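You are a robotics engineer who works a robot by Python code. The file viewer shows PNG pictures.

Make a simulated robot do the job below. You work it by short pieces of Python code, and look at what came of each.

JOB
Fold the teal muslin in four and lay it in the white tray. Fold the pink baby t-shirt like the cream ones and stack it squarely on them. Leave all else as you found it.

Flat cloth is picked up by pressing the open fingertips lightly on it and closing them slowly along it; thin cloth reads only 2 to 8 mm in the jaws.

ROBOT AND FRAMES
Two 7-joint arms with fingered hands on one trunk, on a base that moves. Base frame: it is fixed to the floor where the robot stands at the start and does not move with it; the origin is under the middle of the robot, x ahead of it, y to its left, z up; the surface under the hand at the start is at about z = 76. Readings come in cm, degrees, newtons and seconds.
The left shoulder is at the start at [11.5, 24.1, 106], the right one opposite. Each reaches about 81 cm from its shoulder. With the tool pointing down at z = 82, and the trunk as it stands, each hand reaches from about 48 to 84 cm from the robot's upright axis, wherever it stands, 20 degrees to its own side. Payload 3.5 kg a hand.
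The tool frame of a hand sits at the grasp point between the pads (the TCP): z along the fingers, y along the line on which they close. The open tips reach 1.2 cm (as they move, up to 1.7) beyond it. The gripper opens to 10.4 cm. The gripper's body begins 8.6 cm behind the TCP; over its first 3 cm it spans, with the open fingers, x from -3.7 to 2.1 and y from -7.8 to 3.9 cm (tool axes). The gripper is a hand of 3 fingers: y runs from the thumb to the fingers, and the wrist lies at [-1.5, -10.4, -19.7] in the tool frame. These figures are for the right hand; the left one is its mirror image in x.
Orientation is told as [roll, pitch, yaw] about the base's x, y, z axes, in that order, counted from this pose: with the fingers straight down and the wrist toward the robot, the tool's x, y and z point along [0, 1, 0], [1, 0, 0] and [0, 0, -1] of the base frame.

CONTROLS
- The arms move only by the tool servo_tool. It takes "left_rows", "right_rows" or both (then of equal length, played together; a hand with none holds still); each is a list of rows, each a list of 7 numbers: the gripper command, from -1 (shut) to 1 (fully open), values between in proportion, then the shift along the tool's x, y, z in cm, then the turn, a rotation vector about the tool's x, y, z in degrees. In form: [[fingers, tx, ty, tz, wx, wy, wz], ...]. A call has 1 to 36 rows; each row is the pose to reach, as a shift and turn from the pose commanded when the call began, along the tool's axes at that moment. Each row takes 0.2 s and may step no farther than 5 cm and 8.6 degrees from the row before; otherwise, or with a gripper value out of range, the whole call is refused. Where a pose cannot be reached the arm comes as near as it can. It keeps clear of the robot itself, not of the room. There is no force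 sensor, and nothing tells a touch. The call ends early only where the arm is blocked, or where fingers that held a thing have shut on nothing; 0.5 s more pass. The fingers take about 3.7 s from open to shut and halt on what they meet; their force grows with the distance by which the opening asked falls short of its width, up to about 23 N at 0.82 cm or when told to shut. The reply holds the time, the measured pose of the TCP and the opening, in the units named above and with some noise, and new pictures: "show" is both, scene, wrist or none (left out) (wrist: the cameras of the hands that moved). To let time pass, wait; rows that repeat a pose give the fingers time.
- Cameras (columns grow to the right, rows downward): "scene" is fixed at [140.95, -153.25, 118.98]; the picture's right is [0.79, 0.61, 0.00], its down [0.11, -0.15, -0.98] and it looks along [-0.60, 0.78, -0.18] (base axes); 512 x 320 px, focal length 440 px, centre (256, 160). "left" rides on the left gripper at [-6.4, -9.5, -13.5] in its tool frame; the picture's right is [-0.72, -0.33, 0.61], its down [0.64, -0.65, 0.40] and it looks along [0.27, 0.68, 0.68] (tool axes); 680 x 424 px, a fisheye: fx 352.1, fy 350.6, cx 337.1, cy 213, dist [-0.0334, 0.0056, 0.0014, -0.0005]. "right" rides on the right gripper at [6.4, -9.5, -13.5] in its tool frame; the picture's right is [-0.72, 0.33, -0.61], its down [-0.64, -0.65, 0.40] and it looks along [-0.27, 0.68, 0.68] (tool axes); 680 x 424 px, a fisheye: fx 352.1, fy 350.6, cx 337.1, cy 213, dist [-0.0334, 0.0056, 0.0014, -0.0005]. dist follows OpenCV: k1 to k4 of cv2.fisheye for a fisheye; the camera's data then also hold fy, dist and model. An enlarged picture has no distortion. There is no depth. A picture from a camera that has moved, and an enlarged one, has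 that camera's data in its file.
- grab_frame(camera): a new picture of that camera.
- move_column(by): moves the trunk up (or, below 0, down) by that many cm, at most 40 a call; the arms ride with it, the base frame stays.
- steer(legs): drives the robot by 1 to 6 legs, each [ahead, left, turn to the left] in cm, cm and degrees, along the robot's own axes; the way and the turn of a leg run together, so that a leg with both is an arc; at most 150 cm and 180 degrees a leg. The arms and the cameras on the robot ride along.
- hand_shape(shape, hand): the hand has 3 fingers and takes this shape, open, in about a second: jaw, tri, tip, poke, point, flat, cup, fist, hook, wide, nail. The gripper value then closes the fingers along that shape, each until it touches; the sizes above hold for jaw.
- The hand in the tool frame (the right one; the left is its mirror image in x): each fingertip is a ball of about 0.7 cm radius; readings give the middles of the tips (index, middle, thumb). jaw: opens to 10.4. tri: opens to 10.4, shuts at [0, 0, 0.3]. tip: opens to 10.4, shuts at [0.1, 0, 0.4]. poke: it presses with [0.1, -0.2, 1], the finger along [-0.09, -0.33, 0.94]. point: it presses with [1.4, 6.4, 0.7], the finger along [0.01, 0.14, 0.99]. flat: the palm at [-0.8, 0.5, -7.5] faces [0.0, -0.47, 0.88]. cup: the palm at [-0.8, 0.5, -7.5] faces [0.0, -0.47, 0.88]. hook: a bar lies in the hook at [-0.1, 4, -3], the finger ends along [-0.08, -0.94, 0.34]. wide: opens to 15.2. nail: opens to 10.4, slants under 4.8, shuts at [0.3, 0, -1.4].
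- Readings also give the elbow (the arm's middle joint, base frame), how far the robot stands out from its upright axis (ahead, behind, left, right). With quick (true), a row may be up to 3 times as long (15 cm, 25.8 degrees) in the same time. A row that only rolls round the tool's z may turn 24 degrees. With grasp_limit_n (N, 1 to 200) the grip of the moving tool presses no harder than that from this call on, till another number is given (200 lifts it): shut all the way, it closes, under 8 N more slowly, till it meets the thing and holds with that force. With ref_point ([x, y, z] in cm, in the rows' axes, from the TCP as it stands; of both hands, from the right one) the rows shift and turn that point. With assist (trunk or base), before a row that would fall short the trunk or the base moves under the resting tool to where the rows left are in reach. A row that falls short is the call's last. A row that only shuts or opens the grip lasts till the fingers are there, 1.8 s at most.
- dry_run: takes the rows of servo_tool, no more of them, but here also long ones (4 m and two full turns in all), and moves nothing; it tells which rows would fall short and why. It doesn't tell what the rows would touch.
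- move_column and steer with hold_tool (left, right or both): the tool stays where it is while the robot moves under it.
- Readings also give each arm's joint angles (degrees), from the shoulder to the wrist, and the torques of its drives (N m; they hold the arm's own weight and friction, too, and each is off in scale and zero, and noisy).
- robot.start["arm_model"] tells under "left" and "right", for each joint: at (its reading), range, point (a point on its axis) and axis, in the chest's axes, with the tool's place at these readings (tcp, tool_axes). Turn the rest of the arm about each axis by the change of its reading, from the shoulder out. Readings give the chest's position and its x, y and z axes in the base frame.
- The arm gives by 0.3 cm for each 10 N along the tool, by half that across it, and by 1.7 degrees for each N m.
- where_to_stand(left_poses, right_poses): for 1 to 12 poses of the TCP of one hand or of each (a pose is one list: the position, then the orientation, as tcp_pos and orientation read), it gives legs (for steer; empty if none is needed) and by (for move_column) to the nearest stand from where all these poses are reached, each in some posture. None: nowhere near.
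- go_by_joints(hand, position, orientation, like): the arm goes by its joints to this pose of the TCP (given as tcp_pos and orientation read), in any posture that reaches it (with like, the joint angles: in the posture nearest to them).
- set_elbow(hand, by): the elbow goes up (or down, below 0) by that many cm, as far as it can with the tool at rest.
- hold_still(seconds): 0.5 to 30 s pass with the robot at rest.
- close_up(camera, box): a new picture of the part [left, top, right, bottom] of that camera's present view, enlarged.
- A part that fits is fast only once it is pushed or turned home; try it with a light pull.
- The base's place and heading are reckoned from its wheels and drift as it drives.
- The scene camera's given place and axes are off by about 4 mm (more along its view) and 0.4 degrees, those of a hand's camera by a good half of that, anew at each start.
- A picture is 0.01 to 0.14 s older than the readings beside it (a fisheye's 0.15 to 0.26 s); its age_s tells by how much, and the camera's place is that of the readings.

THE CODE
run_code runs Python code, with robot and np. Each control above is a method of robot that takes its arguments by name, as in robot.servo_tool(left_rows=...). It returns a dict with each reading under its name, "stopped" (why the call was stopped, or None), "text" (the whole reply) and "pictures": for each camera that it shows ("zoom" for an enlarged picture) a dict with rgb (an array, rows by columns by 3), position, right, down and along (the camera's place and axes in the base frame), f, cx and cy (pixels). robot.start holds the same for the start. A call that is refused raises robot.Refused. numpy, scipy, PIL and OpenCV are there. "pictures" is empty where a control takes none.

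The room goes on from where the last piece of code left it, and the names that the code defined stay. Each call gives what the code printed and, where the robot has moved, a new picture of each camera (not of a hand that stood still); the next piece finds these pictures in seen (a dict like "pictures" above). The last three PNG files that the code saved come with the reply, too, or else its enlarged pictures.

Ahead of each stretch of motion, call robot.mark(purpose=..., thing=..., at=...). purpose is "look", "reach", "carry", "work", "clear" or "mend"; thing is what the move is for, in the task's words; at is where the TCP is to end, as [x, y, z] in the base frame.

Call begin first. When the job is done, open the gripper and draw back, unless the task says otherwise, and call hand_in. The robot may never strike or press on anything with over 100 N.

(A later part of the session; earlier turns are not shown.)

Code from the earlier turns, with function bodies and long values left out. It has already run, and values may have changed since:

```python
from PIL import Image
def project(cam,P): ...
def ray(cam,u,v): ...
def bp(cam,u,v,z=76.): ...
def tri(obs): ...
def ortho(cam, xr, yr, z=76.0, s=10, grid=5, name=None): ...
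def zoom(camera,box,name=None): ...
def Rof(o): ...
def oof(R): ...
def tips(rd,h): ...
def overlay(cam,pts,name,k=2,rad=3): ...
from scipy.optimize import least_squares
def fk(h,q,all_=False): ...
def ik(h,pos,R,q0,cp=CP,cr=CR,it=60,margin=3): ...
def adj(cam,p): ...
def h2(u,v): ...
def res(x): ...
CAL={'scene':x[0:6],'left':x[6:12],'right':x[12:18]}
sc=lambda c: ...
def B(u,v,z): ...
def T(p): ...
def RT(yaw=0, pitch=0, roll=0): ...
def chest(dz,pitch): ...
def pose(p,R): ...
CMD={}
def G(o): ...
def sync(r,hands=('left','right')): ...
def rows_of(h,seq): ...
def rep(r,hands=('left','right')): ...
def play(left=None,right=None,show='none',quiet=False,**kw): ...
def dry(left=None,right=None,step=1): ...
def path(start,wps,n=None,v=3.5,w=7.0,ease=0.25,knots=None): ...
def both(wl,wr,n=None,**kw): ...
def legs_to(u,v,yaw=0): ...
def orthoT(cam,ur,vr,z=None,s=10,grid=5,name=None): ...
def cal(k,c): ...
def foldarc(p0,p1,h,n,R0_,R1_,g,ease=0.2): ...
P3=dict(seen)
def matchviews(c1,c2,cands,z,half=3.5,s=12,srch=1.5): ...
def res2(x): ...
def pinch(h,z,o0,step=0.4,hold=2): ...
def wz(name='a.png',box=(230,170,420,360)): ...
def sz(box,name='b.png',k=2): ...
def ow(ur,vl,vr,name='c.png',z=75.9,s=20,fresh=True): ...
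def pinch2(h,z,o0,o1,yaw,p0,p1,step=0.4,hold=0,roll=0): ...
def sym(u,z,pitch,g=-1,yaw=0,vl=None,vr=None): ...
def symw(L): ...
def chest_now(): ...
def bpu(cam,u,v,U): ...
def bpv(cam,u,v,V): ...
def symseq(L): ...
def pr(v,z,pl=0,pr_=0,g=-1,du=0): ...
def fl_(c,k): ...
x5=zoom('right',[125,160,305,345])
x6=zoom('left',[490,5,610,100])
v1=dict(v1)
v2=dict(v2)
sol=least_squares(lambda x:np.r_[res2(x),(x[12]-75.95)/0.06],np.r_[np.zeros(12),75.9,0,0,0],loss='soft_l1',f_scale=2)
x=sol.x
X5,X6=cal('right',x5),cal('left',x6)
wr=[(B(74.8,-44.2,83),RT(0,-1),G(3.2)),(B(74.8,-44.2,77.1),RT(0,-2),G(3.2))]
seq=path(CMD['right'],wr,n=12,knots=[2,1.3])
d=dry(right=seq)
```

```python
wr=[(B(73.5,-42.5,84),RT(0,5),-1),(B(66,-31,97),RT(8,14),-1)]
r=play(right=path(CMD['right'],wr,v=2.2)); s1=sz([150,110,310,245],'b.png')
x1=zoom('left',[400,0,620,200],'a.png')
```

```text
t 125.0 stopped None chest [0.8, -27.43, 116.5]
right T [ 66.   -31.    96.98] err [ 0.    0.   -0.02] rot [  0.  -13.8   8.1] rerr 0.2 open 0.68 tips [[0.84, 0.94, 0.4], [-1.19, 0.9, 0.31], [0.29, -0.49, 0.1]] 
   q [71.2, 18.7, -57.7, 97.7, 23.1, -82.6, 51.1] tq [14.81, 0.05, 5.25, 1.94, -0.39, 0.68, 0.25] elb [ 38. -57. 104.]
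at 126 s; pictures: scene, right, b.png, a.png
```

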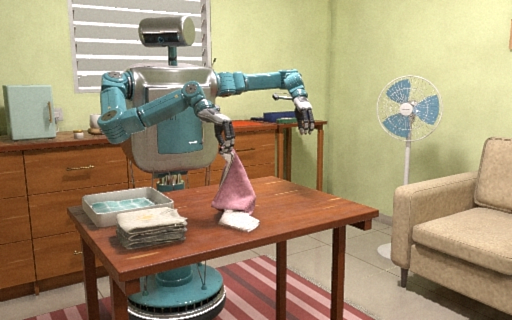

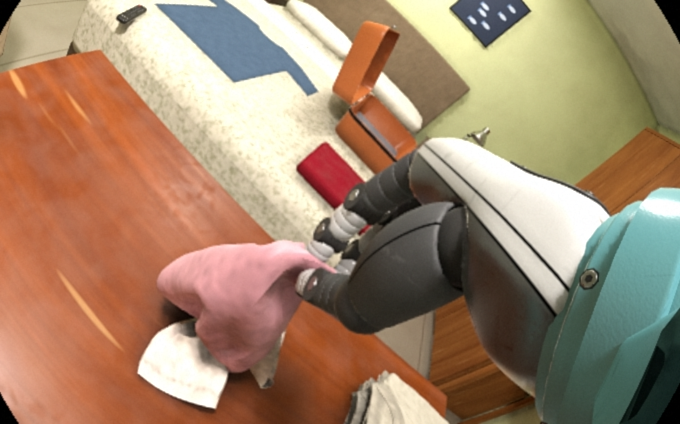

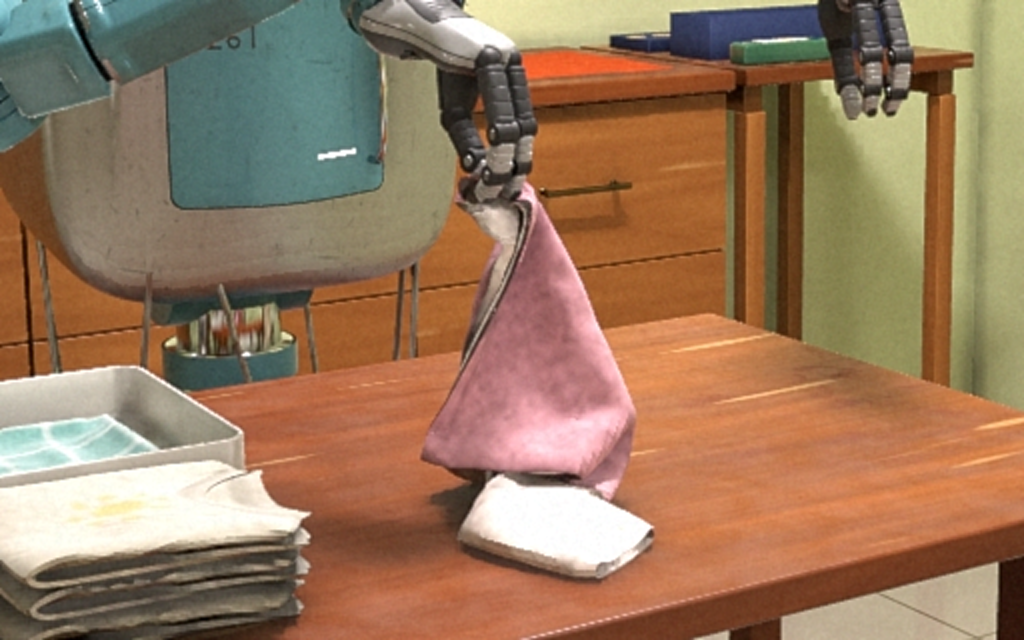

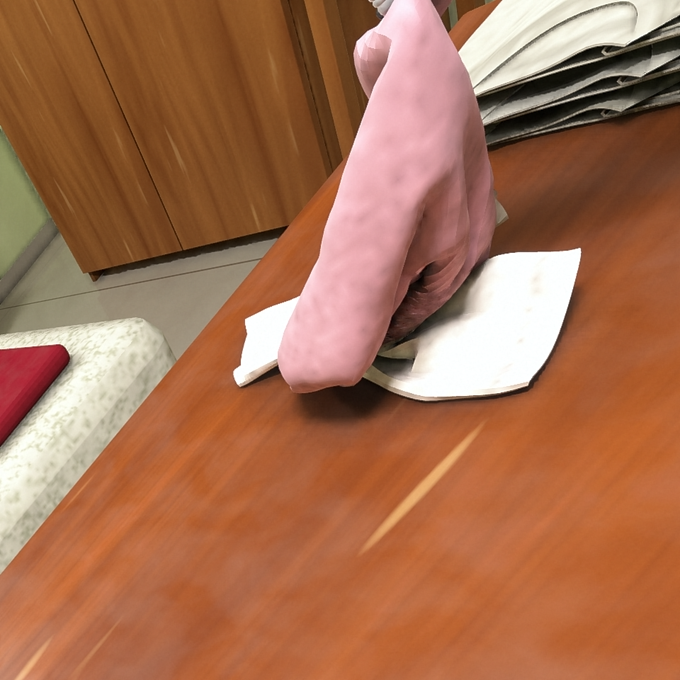

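```python
x1=zoom('right',[120,220,330,424]); x2=zoom('left',[480,0,620,110]); Image.fromarray(np.hstack([x1['rgb'],x2['rgb']])).save('a.png'); s1=sz([180,140,290,235],'b.png')
```

```text
at 126 s; pictures: a.png, b.png
```

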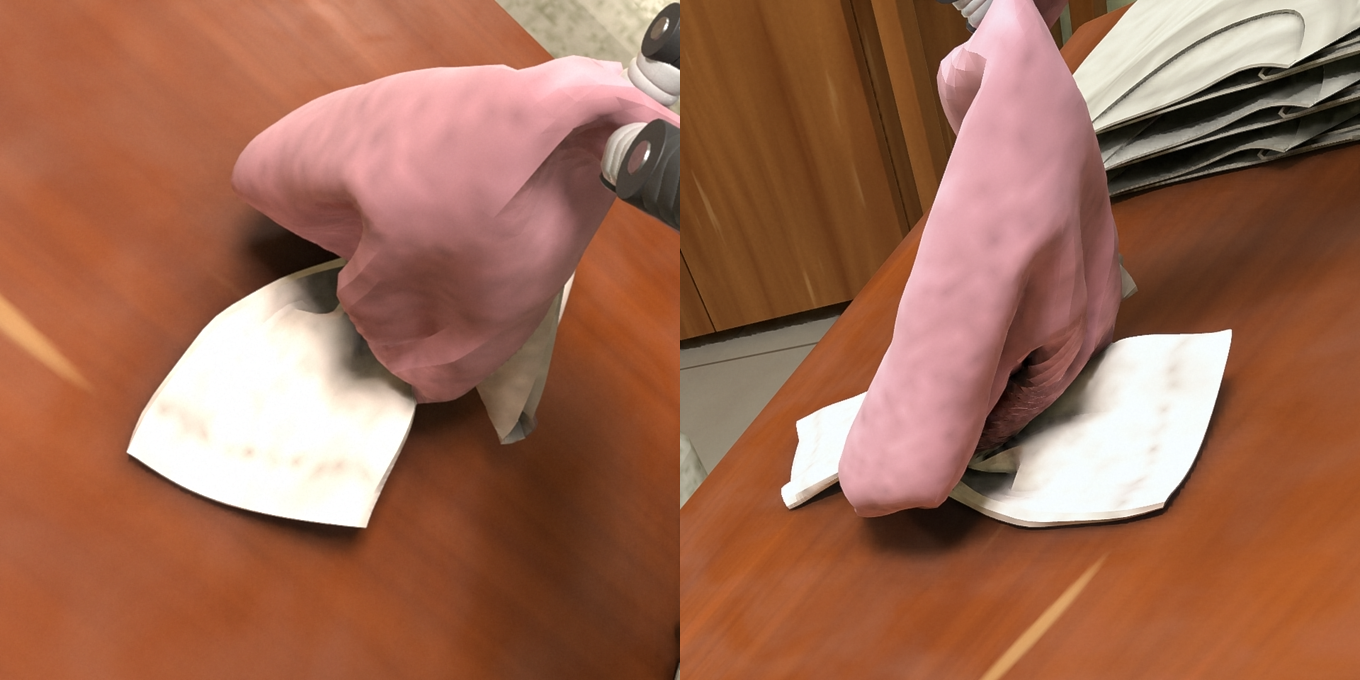

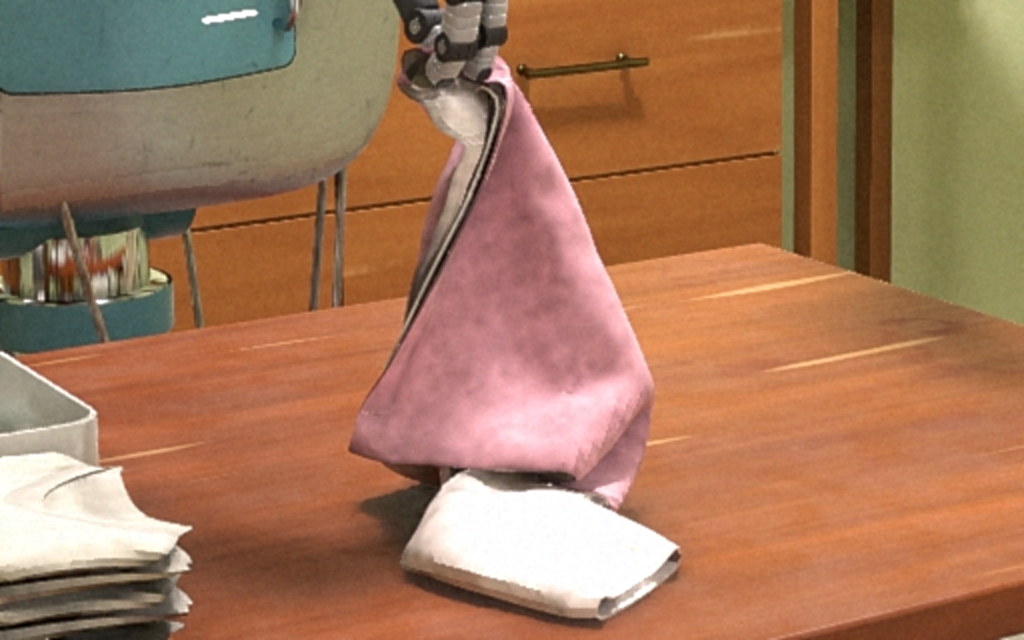

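```python
wr=[(B(68,-31,108),RT(8,20),-1)]
r=play(right=path(CMD['right'],wr,n=9)); s1=sz([150,100,310,245],'b.png')
x1=zoom('right',[130,250,340,424]); x2=zoom('left',[470,0,620,110]); Image.fromarray(np.hstack([x1['rgb'],x2['rgb']])).save('a.png')
```

```text
t 127.6 stopped None chest [0.79, -27.43, 116.51]
right T [ 68.02 -30.98 107.99] err [ 0.02  0.02 -0.01] rot [  0.  -19.8   8. ] rerr 0.2 open 0.68 tips [[0.84, 0.94, 0.4], [-1.21, 1.0, 0.25], [0.29, -0.49, 0.1]] 
   q [81.9, 16.4, -53.2, 95.6, 26.9, -86.6, 47.8] tq [14.96, -0.56, 5.47, 1.15, -0.49, 0.6, 0.17] elb [ 41. -56. 109.]
at 128 s; pictures: scene, right, b.png, a.png
```

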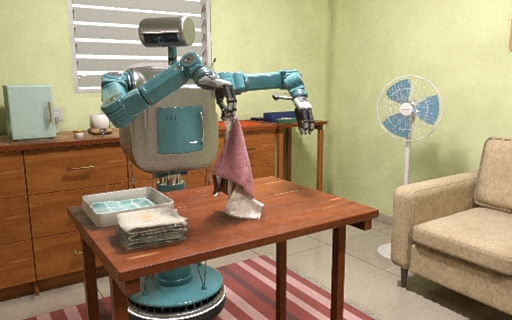

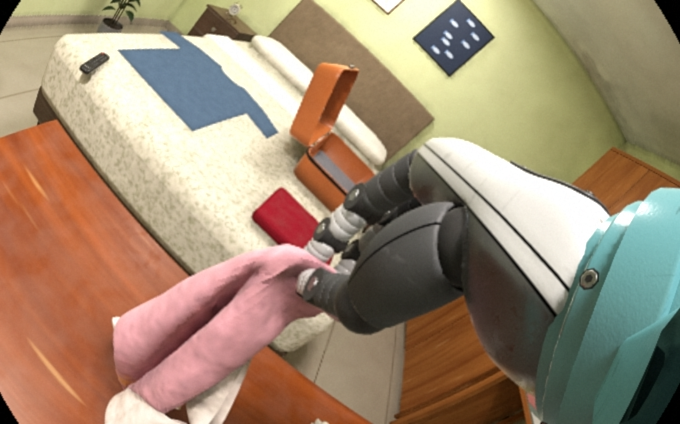

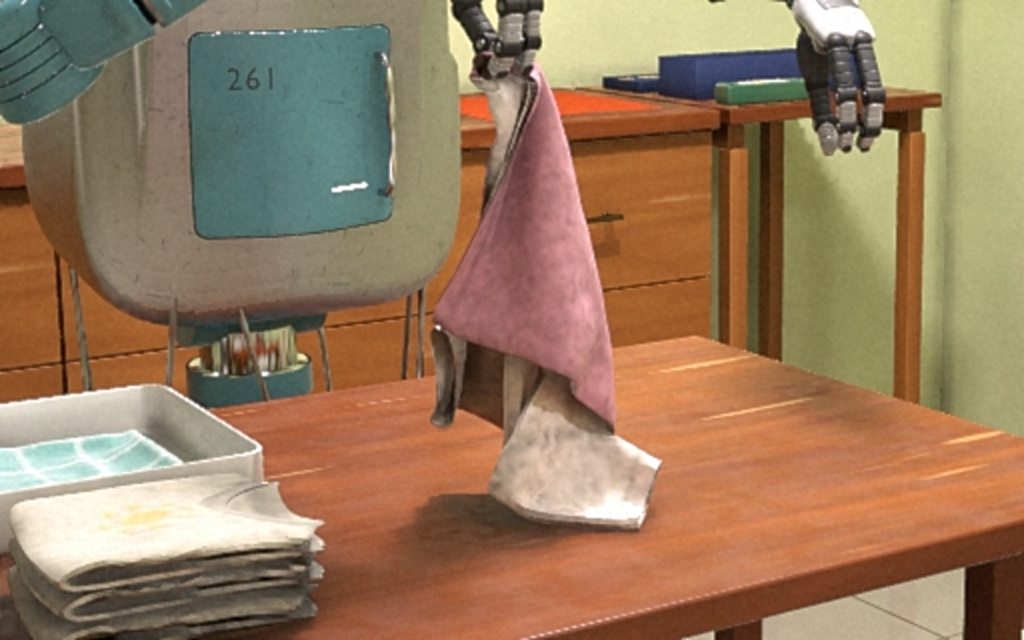

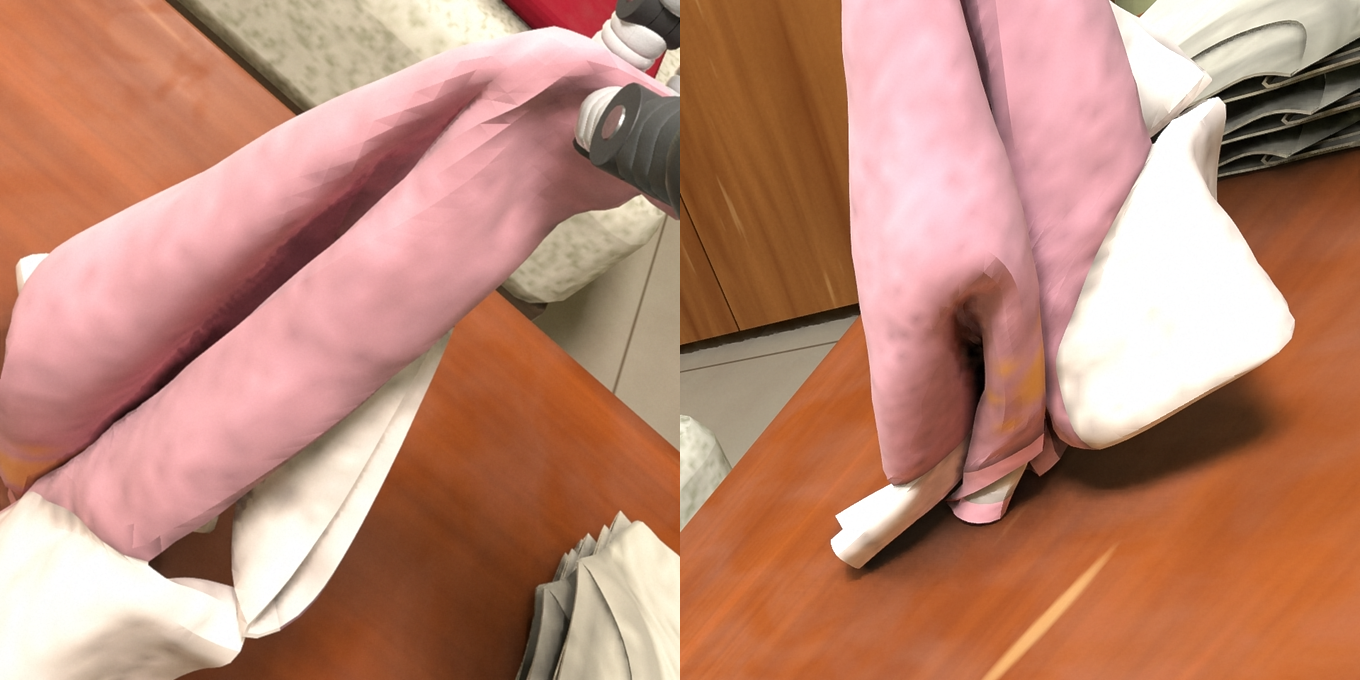

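```python
s2=sz([200,105,260,165],'a.png'); s3=sz([200,160,275,222],'b.png')
print(s2['rgb'].shape)
print(T(tri([(sc(s1),*h2(441,426)),(cal('right',x1),245,633)])[0]).round(1),tri([(sc(s1),*h2(441,426)),(cal('right',x1),245,633)])[1], tri([(sc(s1),*h2(441,426)),(cal('left',x2),530,80)]))
x3=zoom('left',[500,0,640,60]); x4=zoom('right',[160,330,280,424]); Image.fromarray(np.hstack([x3['rgb'],x4['rgb']])).save('c.png')
```

```text
(320, 512, 3)
[ 66.9 -36.3  82.9] [0.23 0.23] (array([ 51.23930026, -59.70030331,  85.15412361]), array([2.34, 2.34]))
at 129 s; pictures: a.png, b.png, c.png
```

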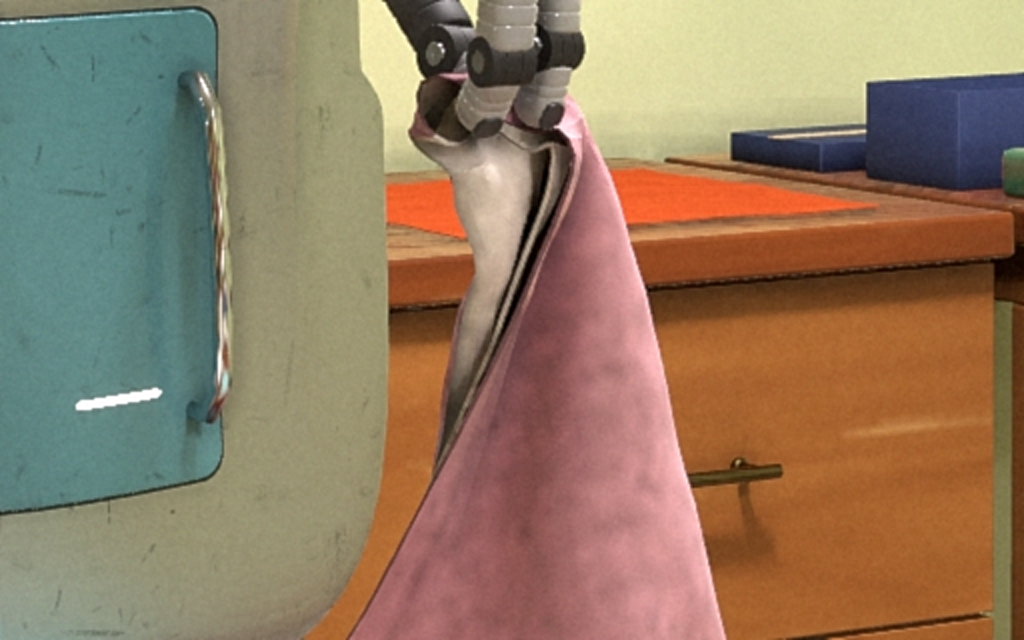

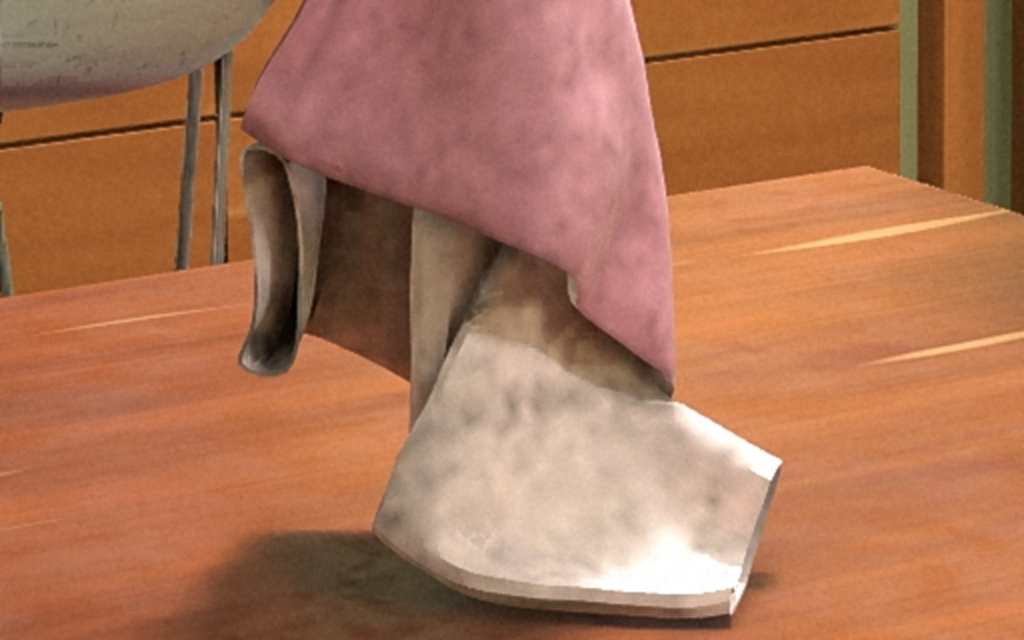

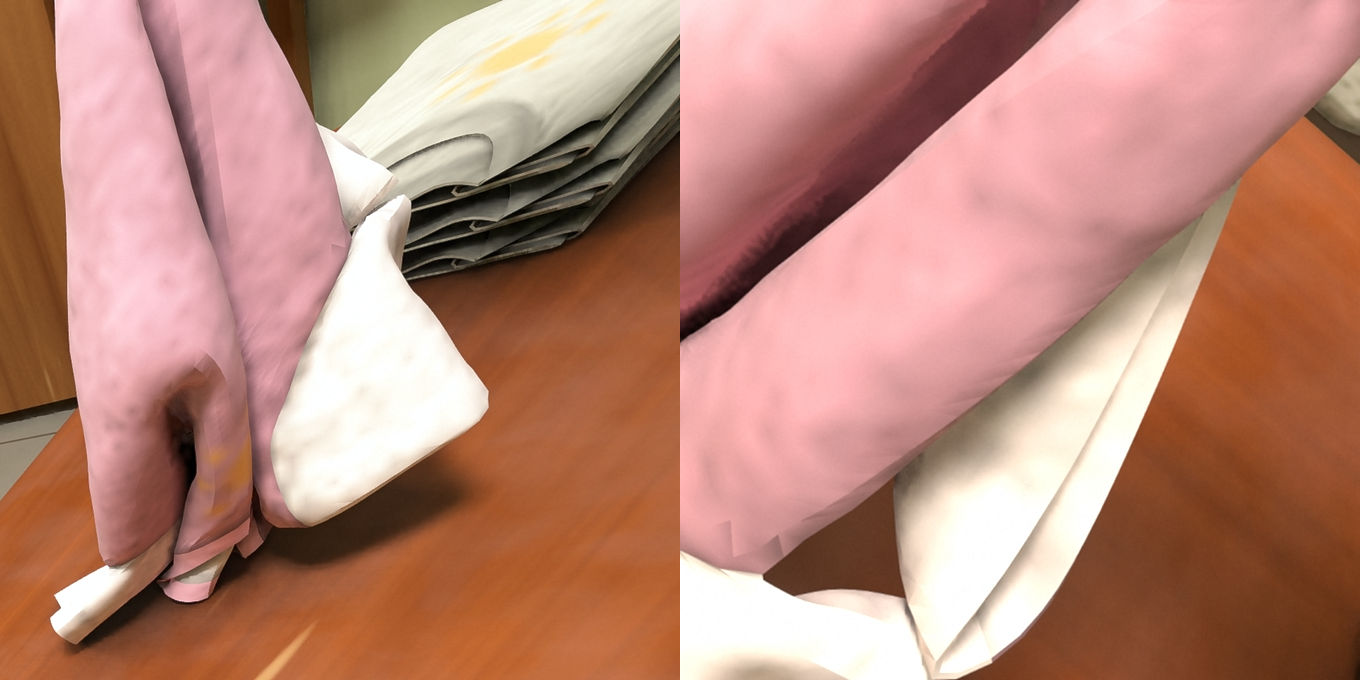

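```python
print(tri([(cal('right',x4),255,668),(cal('left',x3),398,180)]), T(tri([(cal('right',x4),255,668),(cal('left',x3),398,180)])[0]))
up=path(CMD['right'],[(B(64,-32,117),RT(0,26),-1),(B(55,-35,119.5),RT(-15,30),-1)],v=2.2)
dn=[(B(55,-32,114),RT(-15,28),-1),(B(57,-25,105),RT(-15,22),-1),(B(59,-18,96),RT(-15,15),-1),(B(61,-11,87),RT(-10,10),-1),(B(62,-5,82),RT(0,10),-1)]
d=dry(right=up+dn)
```

```text
(array([ 49.05433932, -55.06423264,  89.71941004]), array([0.02, 0.02])) [ 64.80662814 -35.19231267  89.71941004]
right hand would fall short: row 19 (row 19: joint 2 at its end (1 is at the shoulder); short by 6.3 cm and 8.0 degrees; no clear posture reaches the last pose from here; it does with the base 7.1 cm ahead and 7.1 to the left; it does with the tool turned by [28.0, -10.0, 5.0] degrees about the base axes; with assist the robot looks for a place from which the rows are in reach)
right fingertips at the last pose, as now bent (base frame): [[57.9, -25.3, 81.8], [57.2, -27.2, 81.9], [56.3, -25.3, 81.8]]
at 129 s; pictures: scene
```

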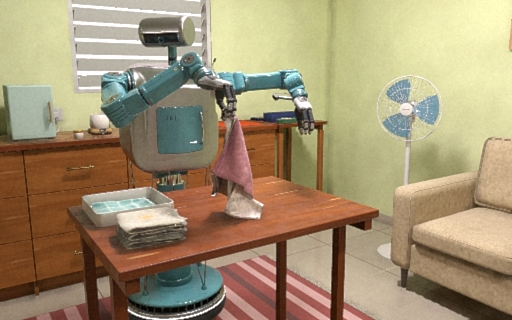

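```python
robot.mark(purpose='work',thing='pink baby t-shirt: trail it out so the shoulders lie open',at=list(B(60,-3,82)))
r=play(right=path(CMD['right'],[(B(64,-32,116),RT(0,26),-1),(B(56,-34,119.5),RT(-15,30),-1)],v=2.2))
lg=legs_to(2,-12); r=robot.steer(legs=lg,hold_tool='right'); print(r['stopped']); rep(r); sync(r); print(T(r['robot x, y, heading'][:2]+[0]),r['robot x, y, heading'])
s1=sz([140,70,320,230],'b.png'); x2=robot.grab_frame(camera='left')['pictures']['left']; print(project(cal('left',x2),[B(56,-34,119),B(56,-34,80)]))
```

```text
t 132.1 stopped None chest [0.68, -27.39, 116.83]
right T [ 56.   -34.04 119.45] err [ 0.   -0.04 -0.05] rot [ -0.1 -29.9 -14.9] rerr 0.1 open 0.53 tips [[1.13, 0.89, 0.43], [-1.24, 0.98, 0.47], [0.29, -0.49, 0.1]] 
   q [117.9, 21.2, -78.3, 117.1, 46.1, -115.1, 92.0] tq [12.47, 0.04, 5.67, -2.58, -0.79, -0.07, 0.22] elb [ 39. -58. 126.]
None
t 135.6 stopped None chest [3.17, -13.97, 116.38]
left T [54.62 21.62 98.97] err [-2.61 13.82  0.02] rot [  0.1 -10.1 -14.9] rerr 0.4 open 3.25 tips [[-0.65, 2.49, 0.41], [1.06, 2.45, 0.35], [-0.02, -2.39, 0.38]] 
   q [121.4, 79.0, -113.4, 117.1, 69.3, -44.2, 32.9] tq [8.3, -4.17, 6.21, 1.68, -0.31, 0.46, -0.1] elb [ 18.  41. 118.]
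right T [ 55.91 -33.98 119.45] err [-0.09  0.02 -0.05] rot [ -0.1 -29.9 -14.8] rerr 0.2 open 0.53 tips [[1.13, 0.89, 0.43], [-1.24, 0.98, 0.47], [0.29, -0.49, 0.1]] 
   q [115.9, 47.6, -75.5, 124.8, 46.1, -101.9, 78.7] tq [11.02, -0.67, 5.73, -2.65, -0.83, 0.2, 0.24] elb [ 31. -56. 123.]
[  1.75442906 -12.16488712   0.        ] [-2.47, -12.04, -19.8]
[[-1.00000000e+04 -1.00000000e+04]
 [ 6.63448421e+02  5.53106808e+00]]
at 136 s; pictures: scene, right, left, b.png
```

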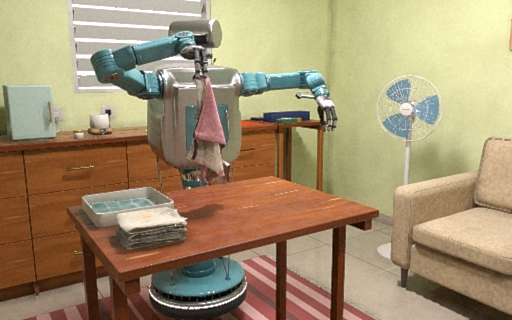

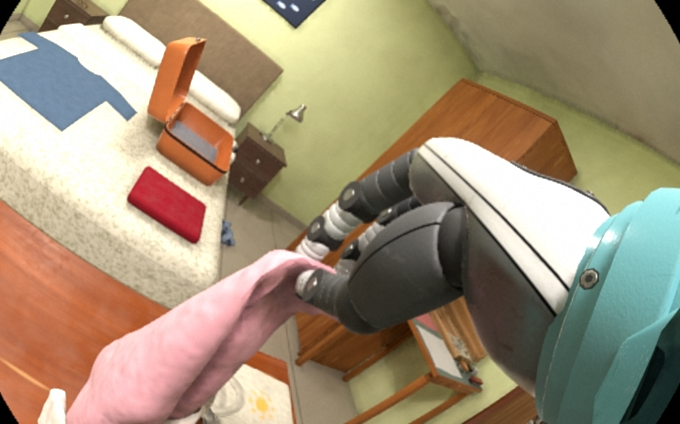

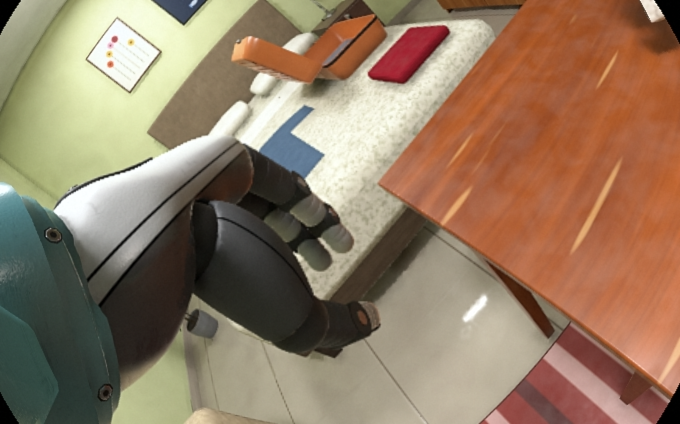

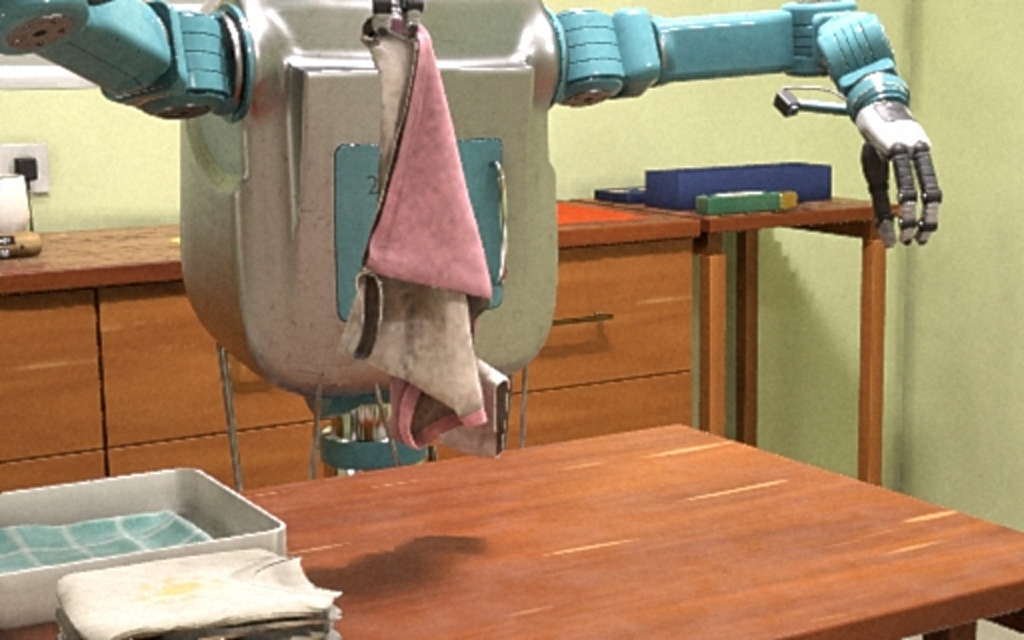

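```python
s2=sz([170,130,255,190],'a.png'); s3=sz([170,75,255,140],'b.png')
x1=zoom('right',[20,240,330,424],'c.png')
```

```text
at 136 s; pictures: a.png, b.png, c.png
```

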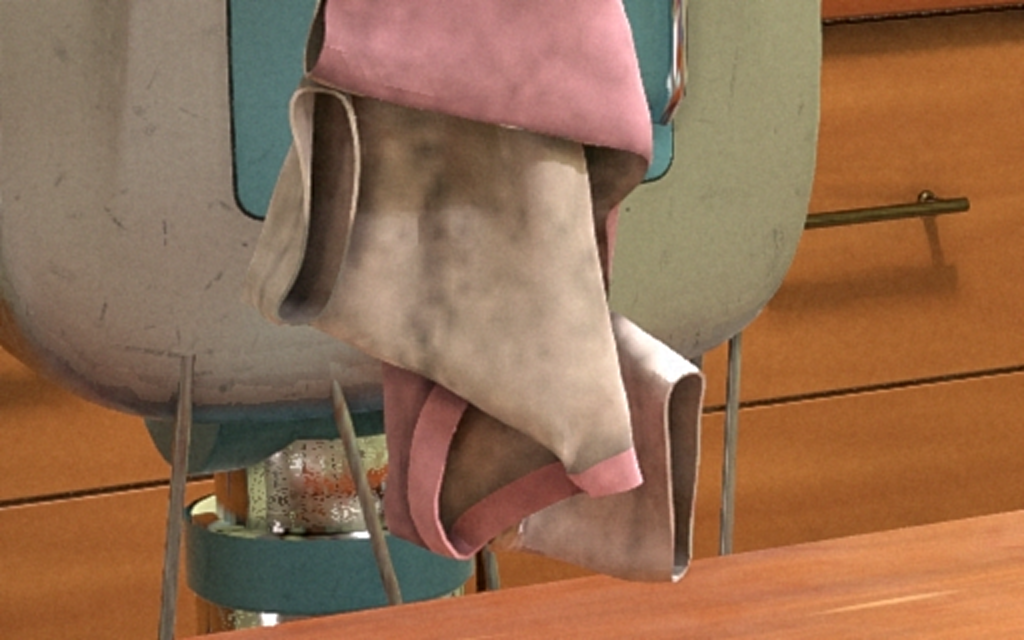

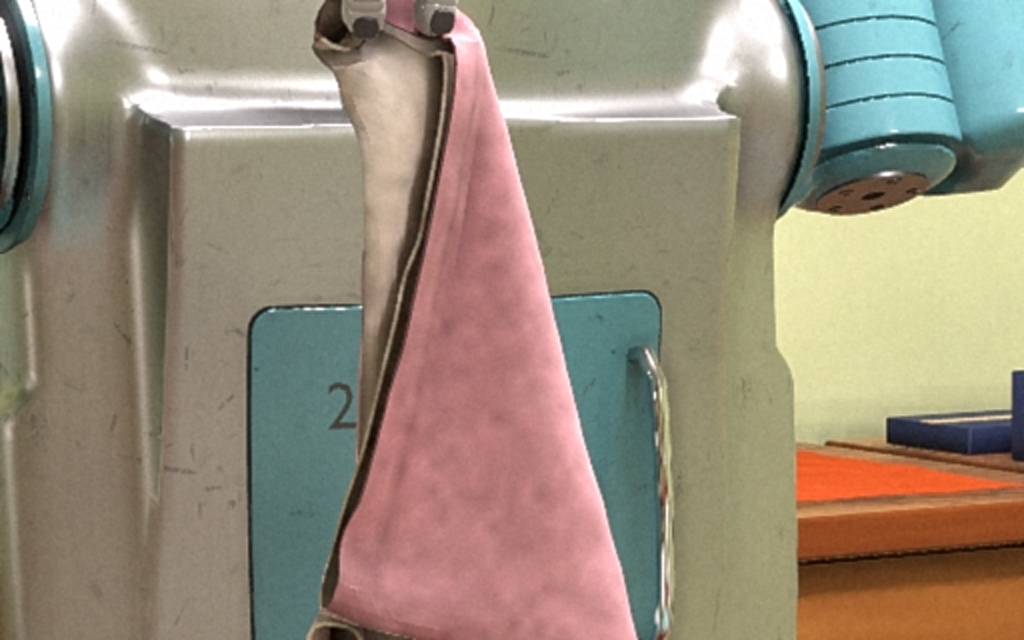

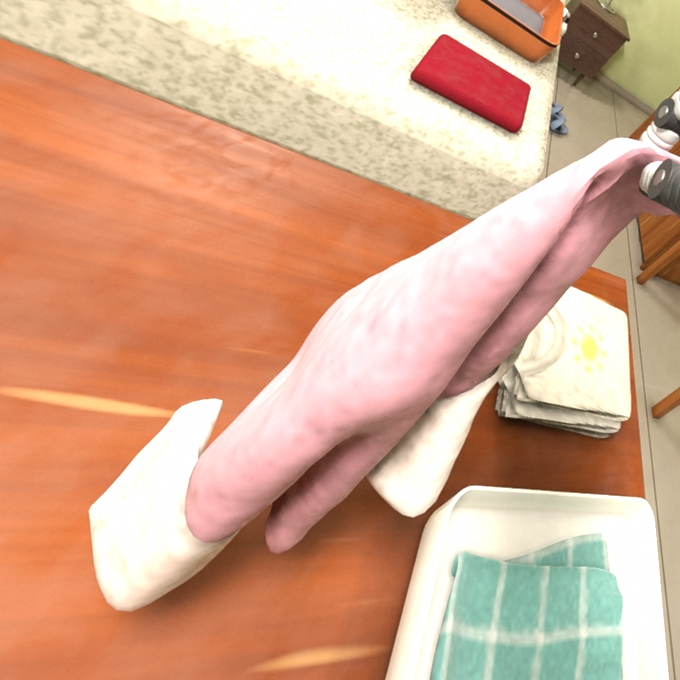

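```python
s_a=path(CMD['right'],[(B(60,-34,117),RT(45,22),-1),(B(62,-33,113),RT(105,18),-1)],w=6.5,ease=0.2)
s_b=path(s_a[-1],[(B(59,-27.5,107),RT(105,16),-1),(B(52,-15.5,93.5),RT(102,8),-1),(B(46,-5,82.5),RT(95,-5),-1),(B(44.5,-2,79.5),RT(92,-10),-1)],v=2.3,ease=0.15)
print(len(s_a),len(s_b)); d=dry(right=s_a+s_b)
if 'every row' in d['text']:
    r=play(right=s_a); s1=sz([140,70,320,230],'a.png'); x1=zoom('right',[20,200,360,424],'b.png')
```

```text
27 29
right hand would fall short: row 16, 17, 18, 19 (row 16: the arm is stretched; short by 0.6 cm and 6.0 degrees; another posture of the arm reaches the last pose; with assist the robot looks for a place from which the rows are in reach)
right fingertips at the last pose, as now bent (base frame): [[40.4, -15.9, 78.9], [42.7, -16.5, 78.9], [40.8, -17.4, 79.5]]
at 136 s; pictures: scene
```

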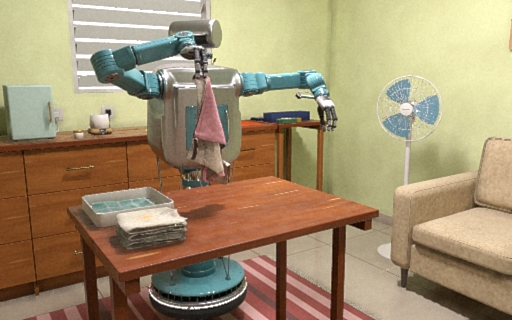

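```python
s_a=path(CMD['right'],[(B(58,-34,117),RT(45,22),-1),(B(58,-33,113),RT(100,18),-1)],w=7.5,ease=0.15)
s_b=path(s_a[-1],[(B(55.5,-27.3,107),RT(100,16),-1),(B(49.5,-15,93.5),RT(100,8),-1),(B(44.5,-4.5,82.5),RT(95,-5),-1),(B(43,-1.5,79.5),RT(92,-10),-1)],v=2.3,ease=0.15)
print(len(s_a),len(s_b)); d=dry(right=s_a+s_b)
if 'every row' in d['text']:
    r=play(right=s_a); s1=sz([140,70,320,230],'a.png'); x1=zoom('right',[20,200,360,424],'b.png')
```

```text
21 29
every row is in reach
right fingertips at the last pose, as now bent (base frame): [[39.2, -14.9, 78.9], [41.4, -15.5, 78.9], [39.6, -16.4, 79.5]]
t 141.1 stopped None chest [3.15, -13.92, 116.41]
right T [ 57.97 -32.99 113.03] err [-0.03  0.01  0.03] rot [ 1.000e-01 -1.780e+01  1.001e+02] rerr 0.3 open 0.4 tips [[1.1, 0.76, 0.28], [-1.17, 0.74, 0.34], [0.4, -0.63, 0.21]] 
   q [101.9, 33.0, -61.3, 46.9, 126.9, -102.9, -70.7] tq [15.01, 0.4, 4.7, 0.97, 0.87, 0.3, 0.26] elb [ 36. -50. 119.]
at 142 s; pictures: scene, right, a.png, b.png
```

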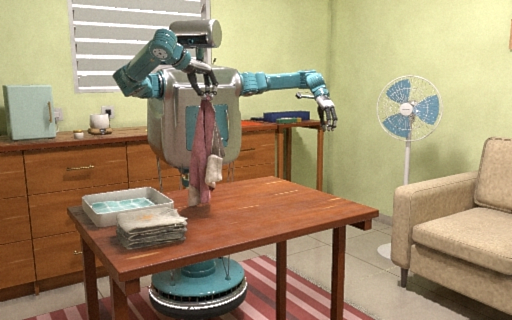

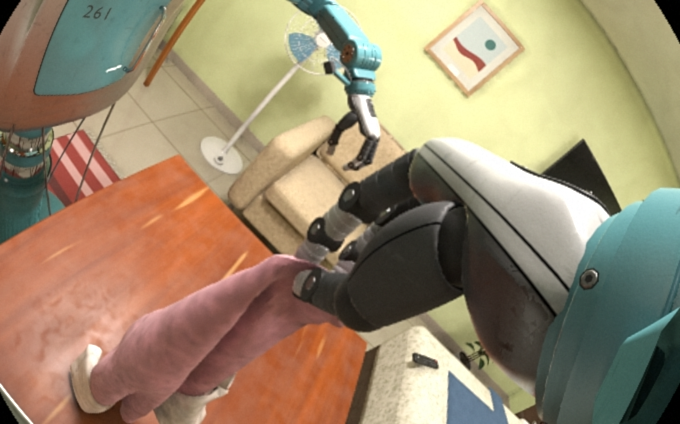

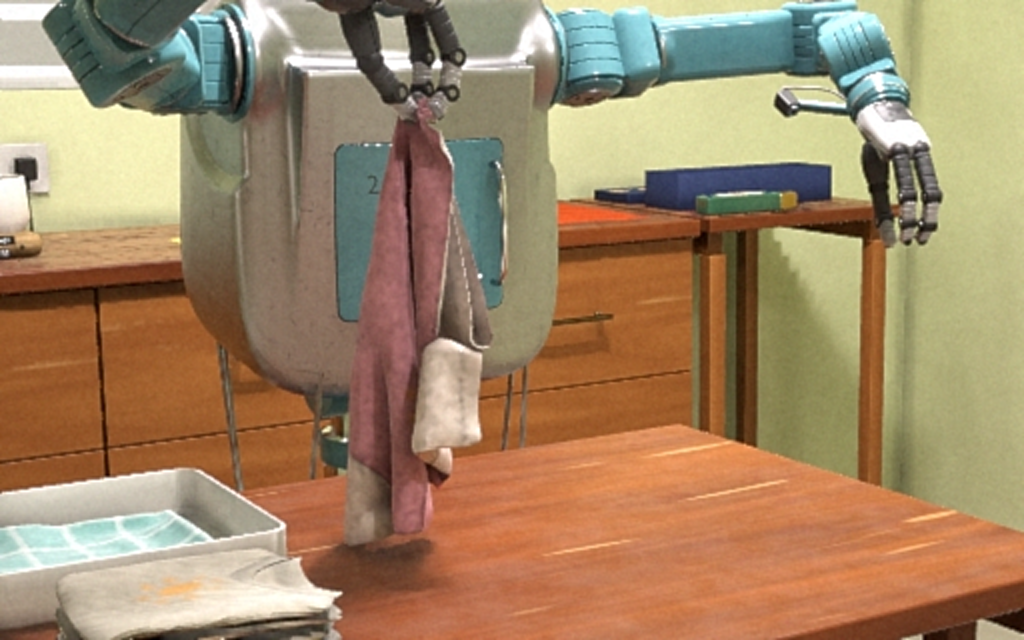

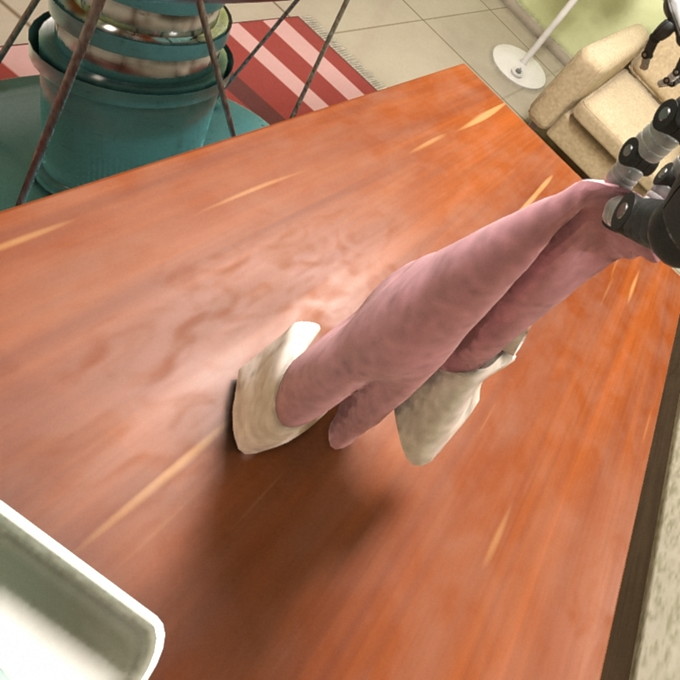

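```python
r=play(right=s_b); s1=sz([170,150,320,244],'a.png')
x1=robot.grab_frame(camera='left')['pictures']['left']; x2=zoom('left',[480,0,680,200],'b.png')
```

```text
t 149.3 stopped None chest [3.15, -13.94, 116.42]
right T [43.07 -1.47 79.45] err [ 0.07  0.03 -0.05] rot [ 0.  10.  91.9] rerr 0.1 open 0.37 tips [[1.1, 0.76, 0.28], [-1.17, 0.74, 0.34], [0.4, -0.63, 0.21]] 
   q [79.9, 3.3, -95.3, 82.5, 77.1, -54.9, -12.5] tq [12.49, -1.88, 5.97, 0.79, 0.27, 0.53, 0.13] elb [ 38. -35. 106.]
at 149 s; pictures: scene, right, a.png, b.png
```

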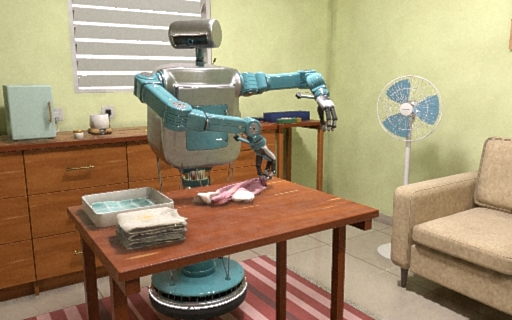

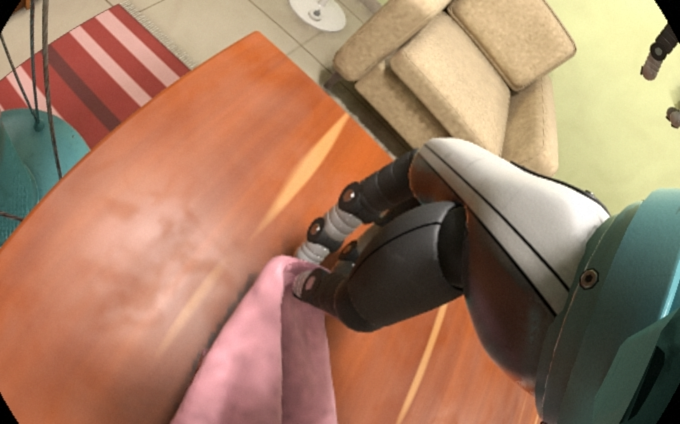

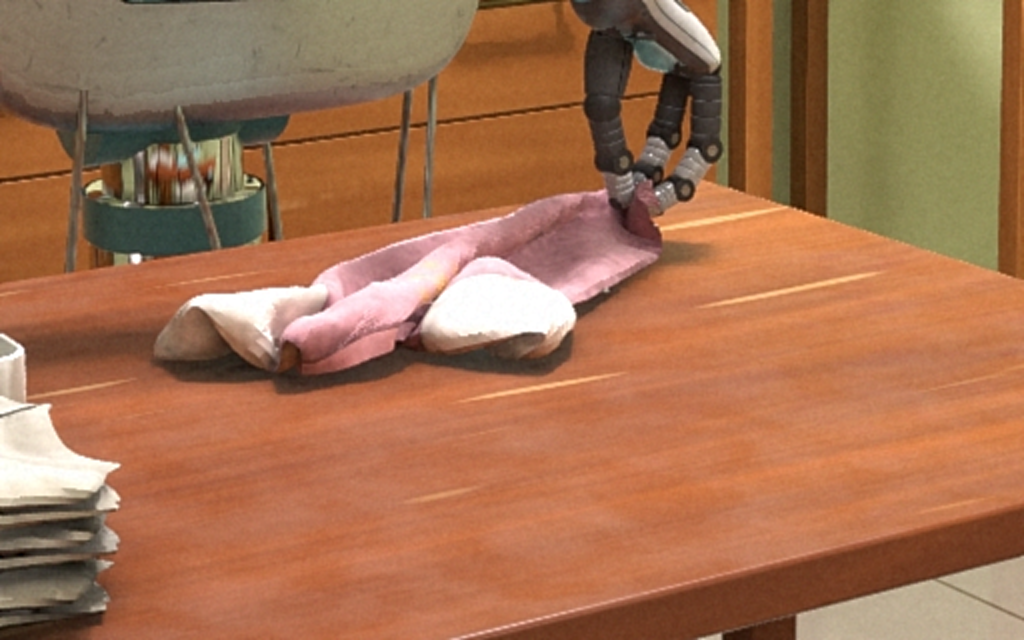

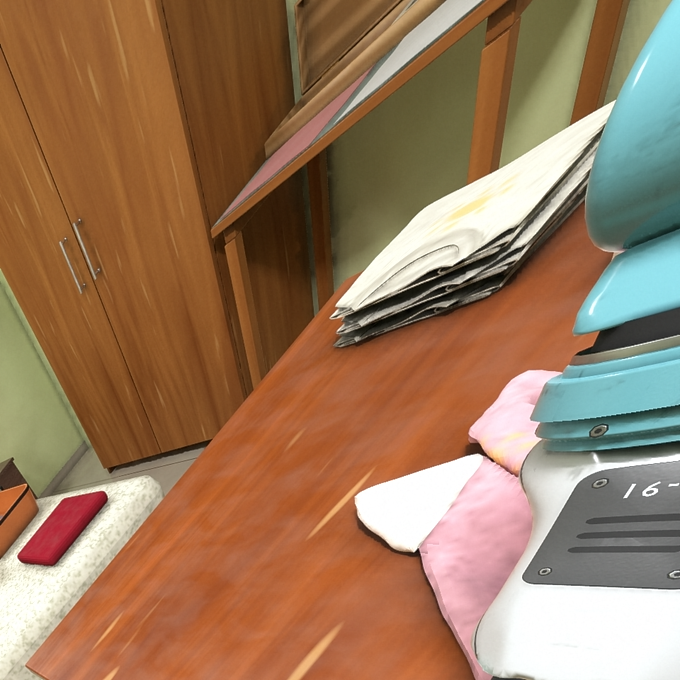

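```python
p,R,_=CMD['right']
o=[(p+[0,0,-0.5],R,-1),(p+[0,0,-1.0],R,G(1.2)),(p+[0,0,-1.0],R,G(1.8)),(p+[0,0,-0.8],R,G(2.4)),(p+[0,0,0.2],R,G(3.0))]
robot.mark(purpose='reach',thing='shoulders of the pink baby t-shirt',at=list(B(50,-34,77.2)))
Rr=o+path(o[-1],[(B(43,-2,85),RT(85,-5),G(3.2)),(B(44,-20,93),RT(30,3),G(3.2)),(B(46,-37,92),RT(-25,3),G(3.2))],v=3,w=7.5,ease=0.2)
n=len(Rr); L=[CMD['left']]*10+path(CMD['left'],[(B(58,-8,96),RT(-40,3),G(3.2))],n=n-10)
d=dry(left=L,right=Rr)
if 'every row' in d['text']:
    r=play(left=L,right=Rr); s1=sz([170,150,320,244],'a.png'); cl_,cr_=ow((30,72),(-46,6),(-46,6),s=12,z=77)
```

```text
every row is in reach
left fingertips at the last pose, as now bent (base frame): [[52.6, -29.5, 95.7], [54.0, -28.7, 95.7], [50.7, -25.1, 95.6]]
right fingertips at the last pose, as now bent (base frame): [[32.1, -50.2, 91.8], [30.6, -51.7, 91.8], [30.6, -49.7, 91.8]]
t 155.9 stopped None chest [3.17, -13.94, 116.37]
left T [58.01 -7.98 96.03] err [0.01 0.02 0.03] rot [ -0.   -3.1 -39.9] rerr 0.1 open 3.25 tips [[-0.65, 2.49, 0.41], [1.06, 2.45, 0.35], [-0.02, -2.39, 0.38]] 
   q [112.1, 29.3, -108.5, 99.0, 73.8, -42.5, 40.6] tq [13.34, -0.41, 6.06, 1.02, -0.51, 0.43, -0.14] elb [ 37.  24. 121.]
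right T [ 46.02 -37.01  92.01] err [ 0.02 -0.01  0.01] rot [  0.   -3.1 -25.1] rerr 0.1 open 3.16 tips [[0.67, 2.26, 0.46], [-1.16, 2.35, 0.41], [-0.14, -2.39, 0.29]] 
   q [78.7, 58.3, -79.2, 138.8, 38.0, -101.8, 98.6] tq [9.02, 1.59, 5.28, 0.23, -0.51, -0.15, 0.22] elb [ 27. -60. 110.]
at 156 s; pictures: scene, right, left, a.png, c.png
```

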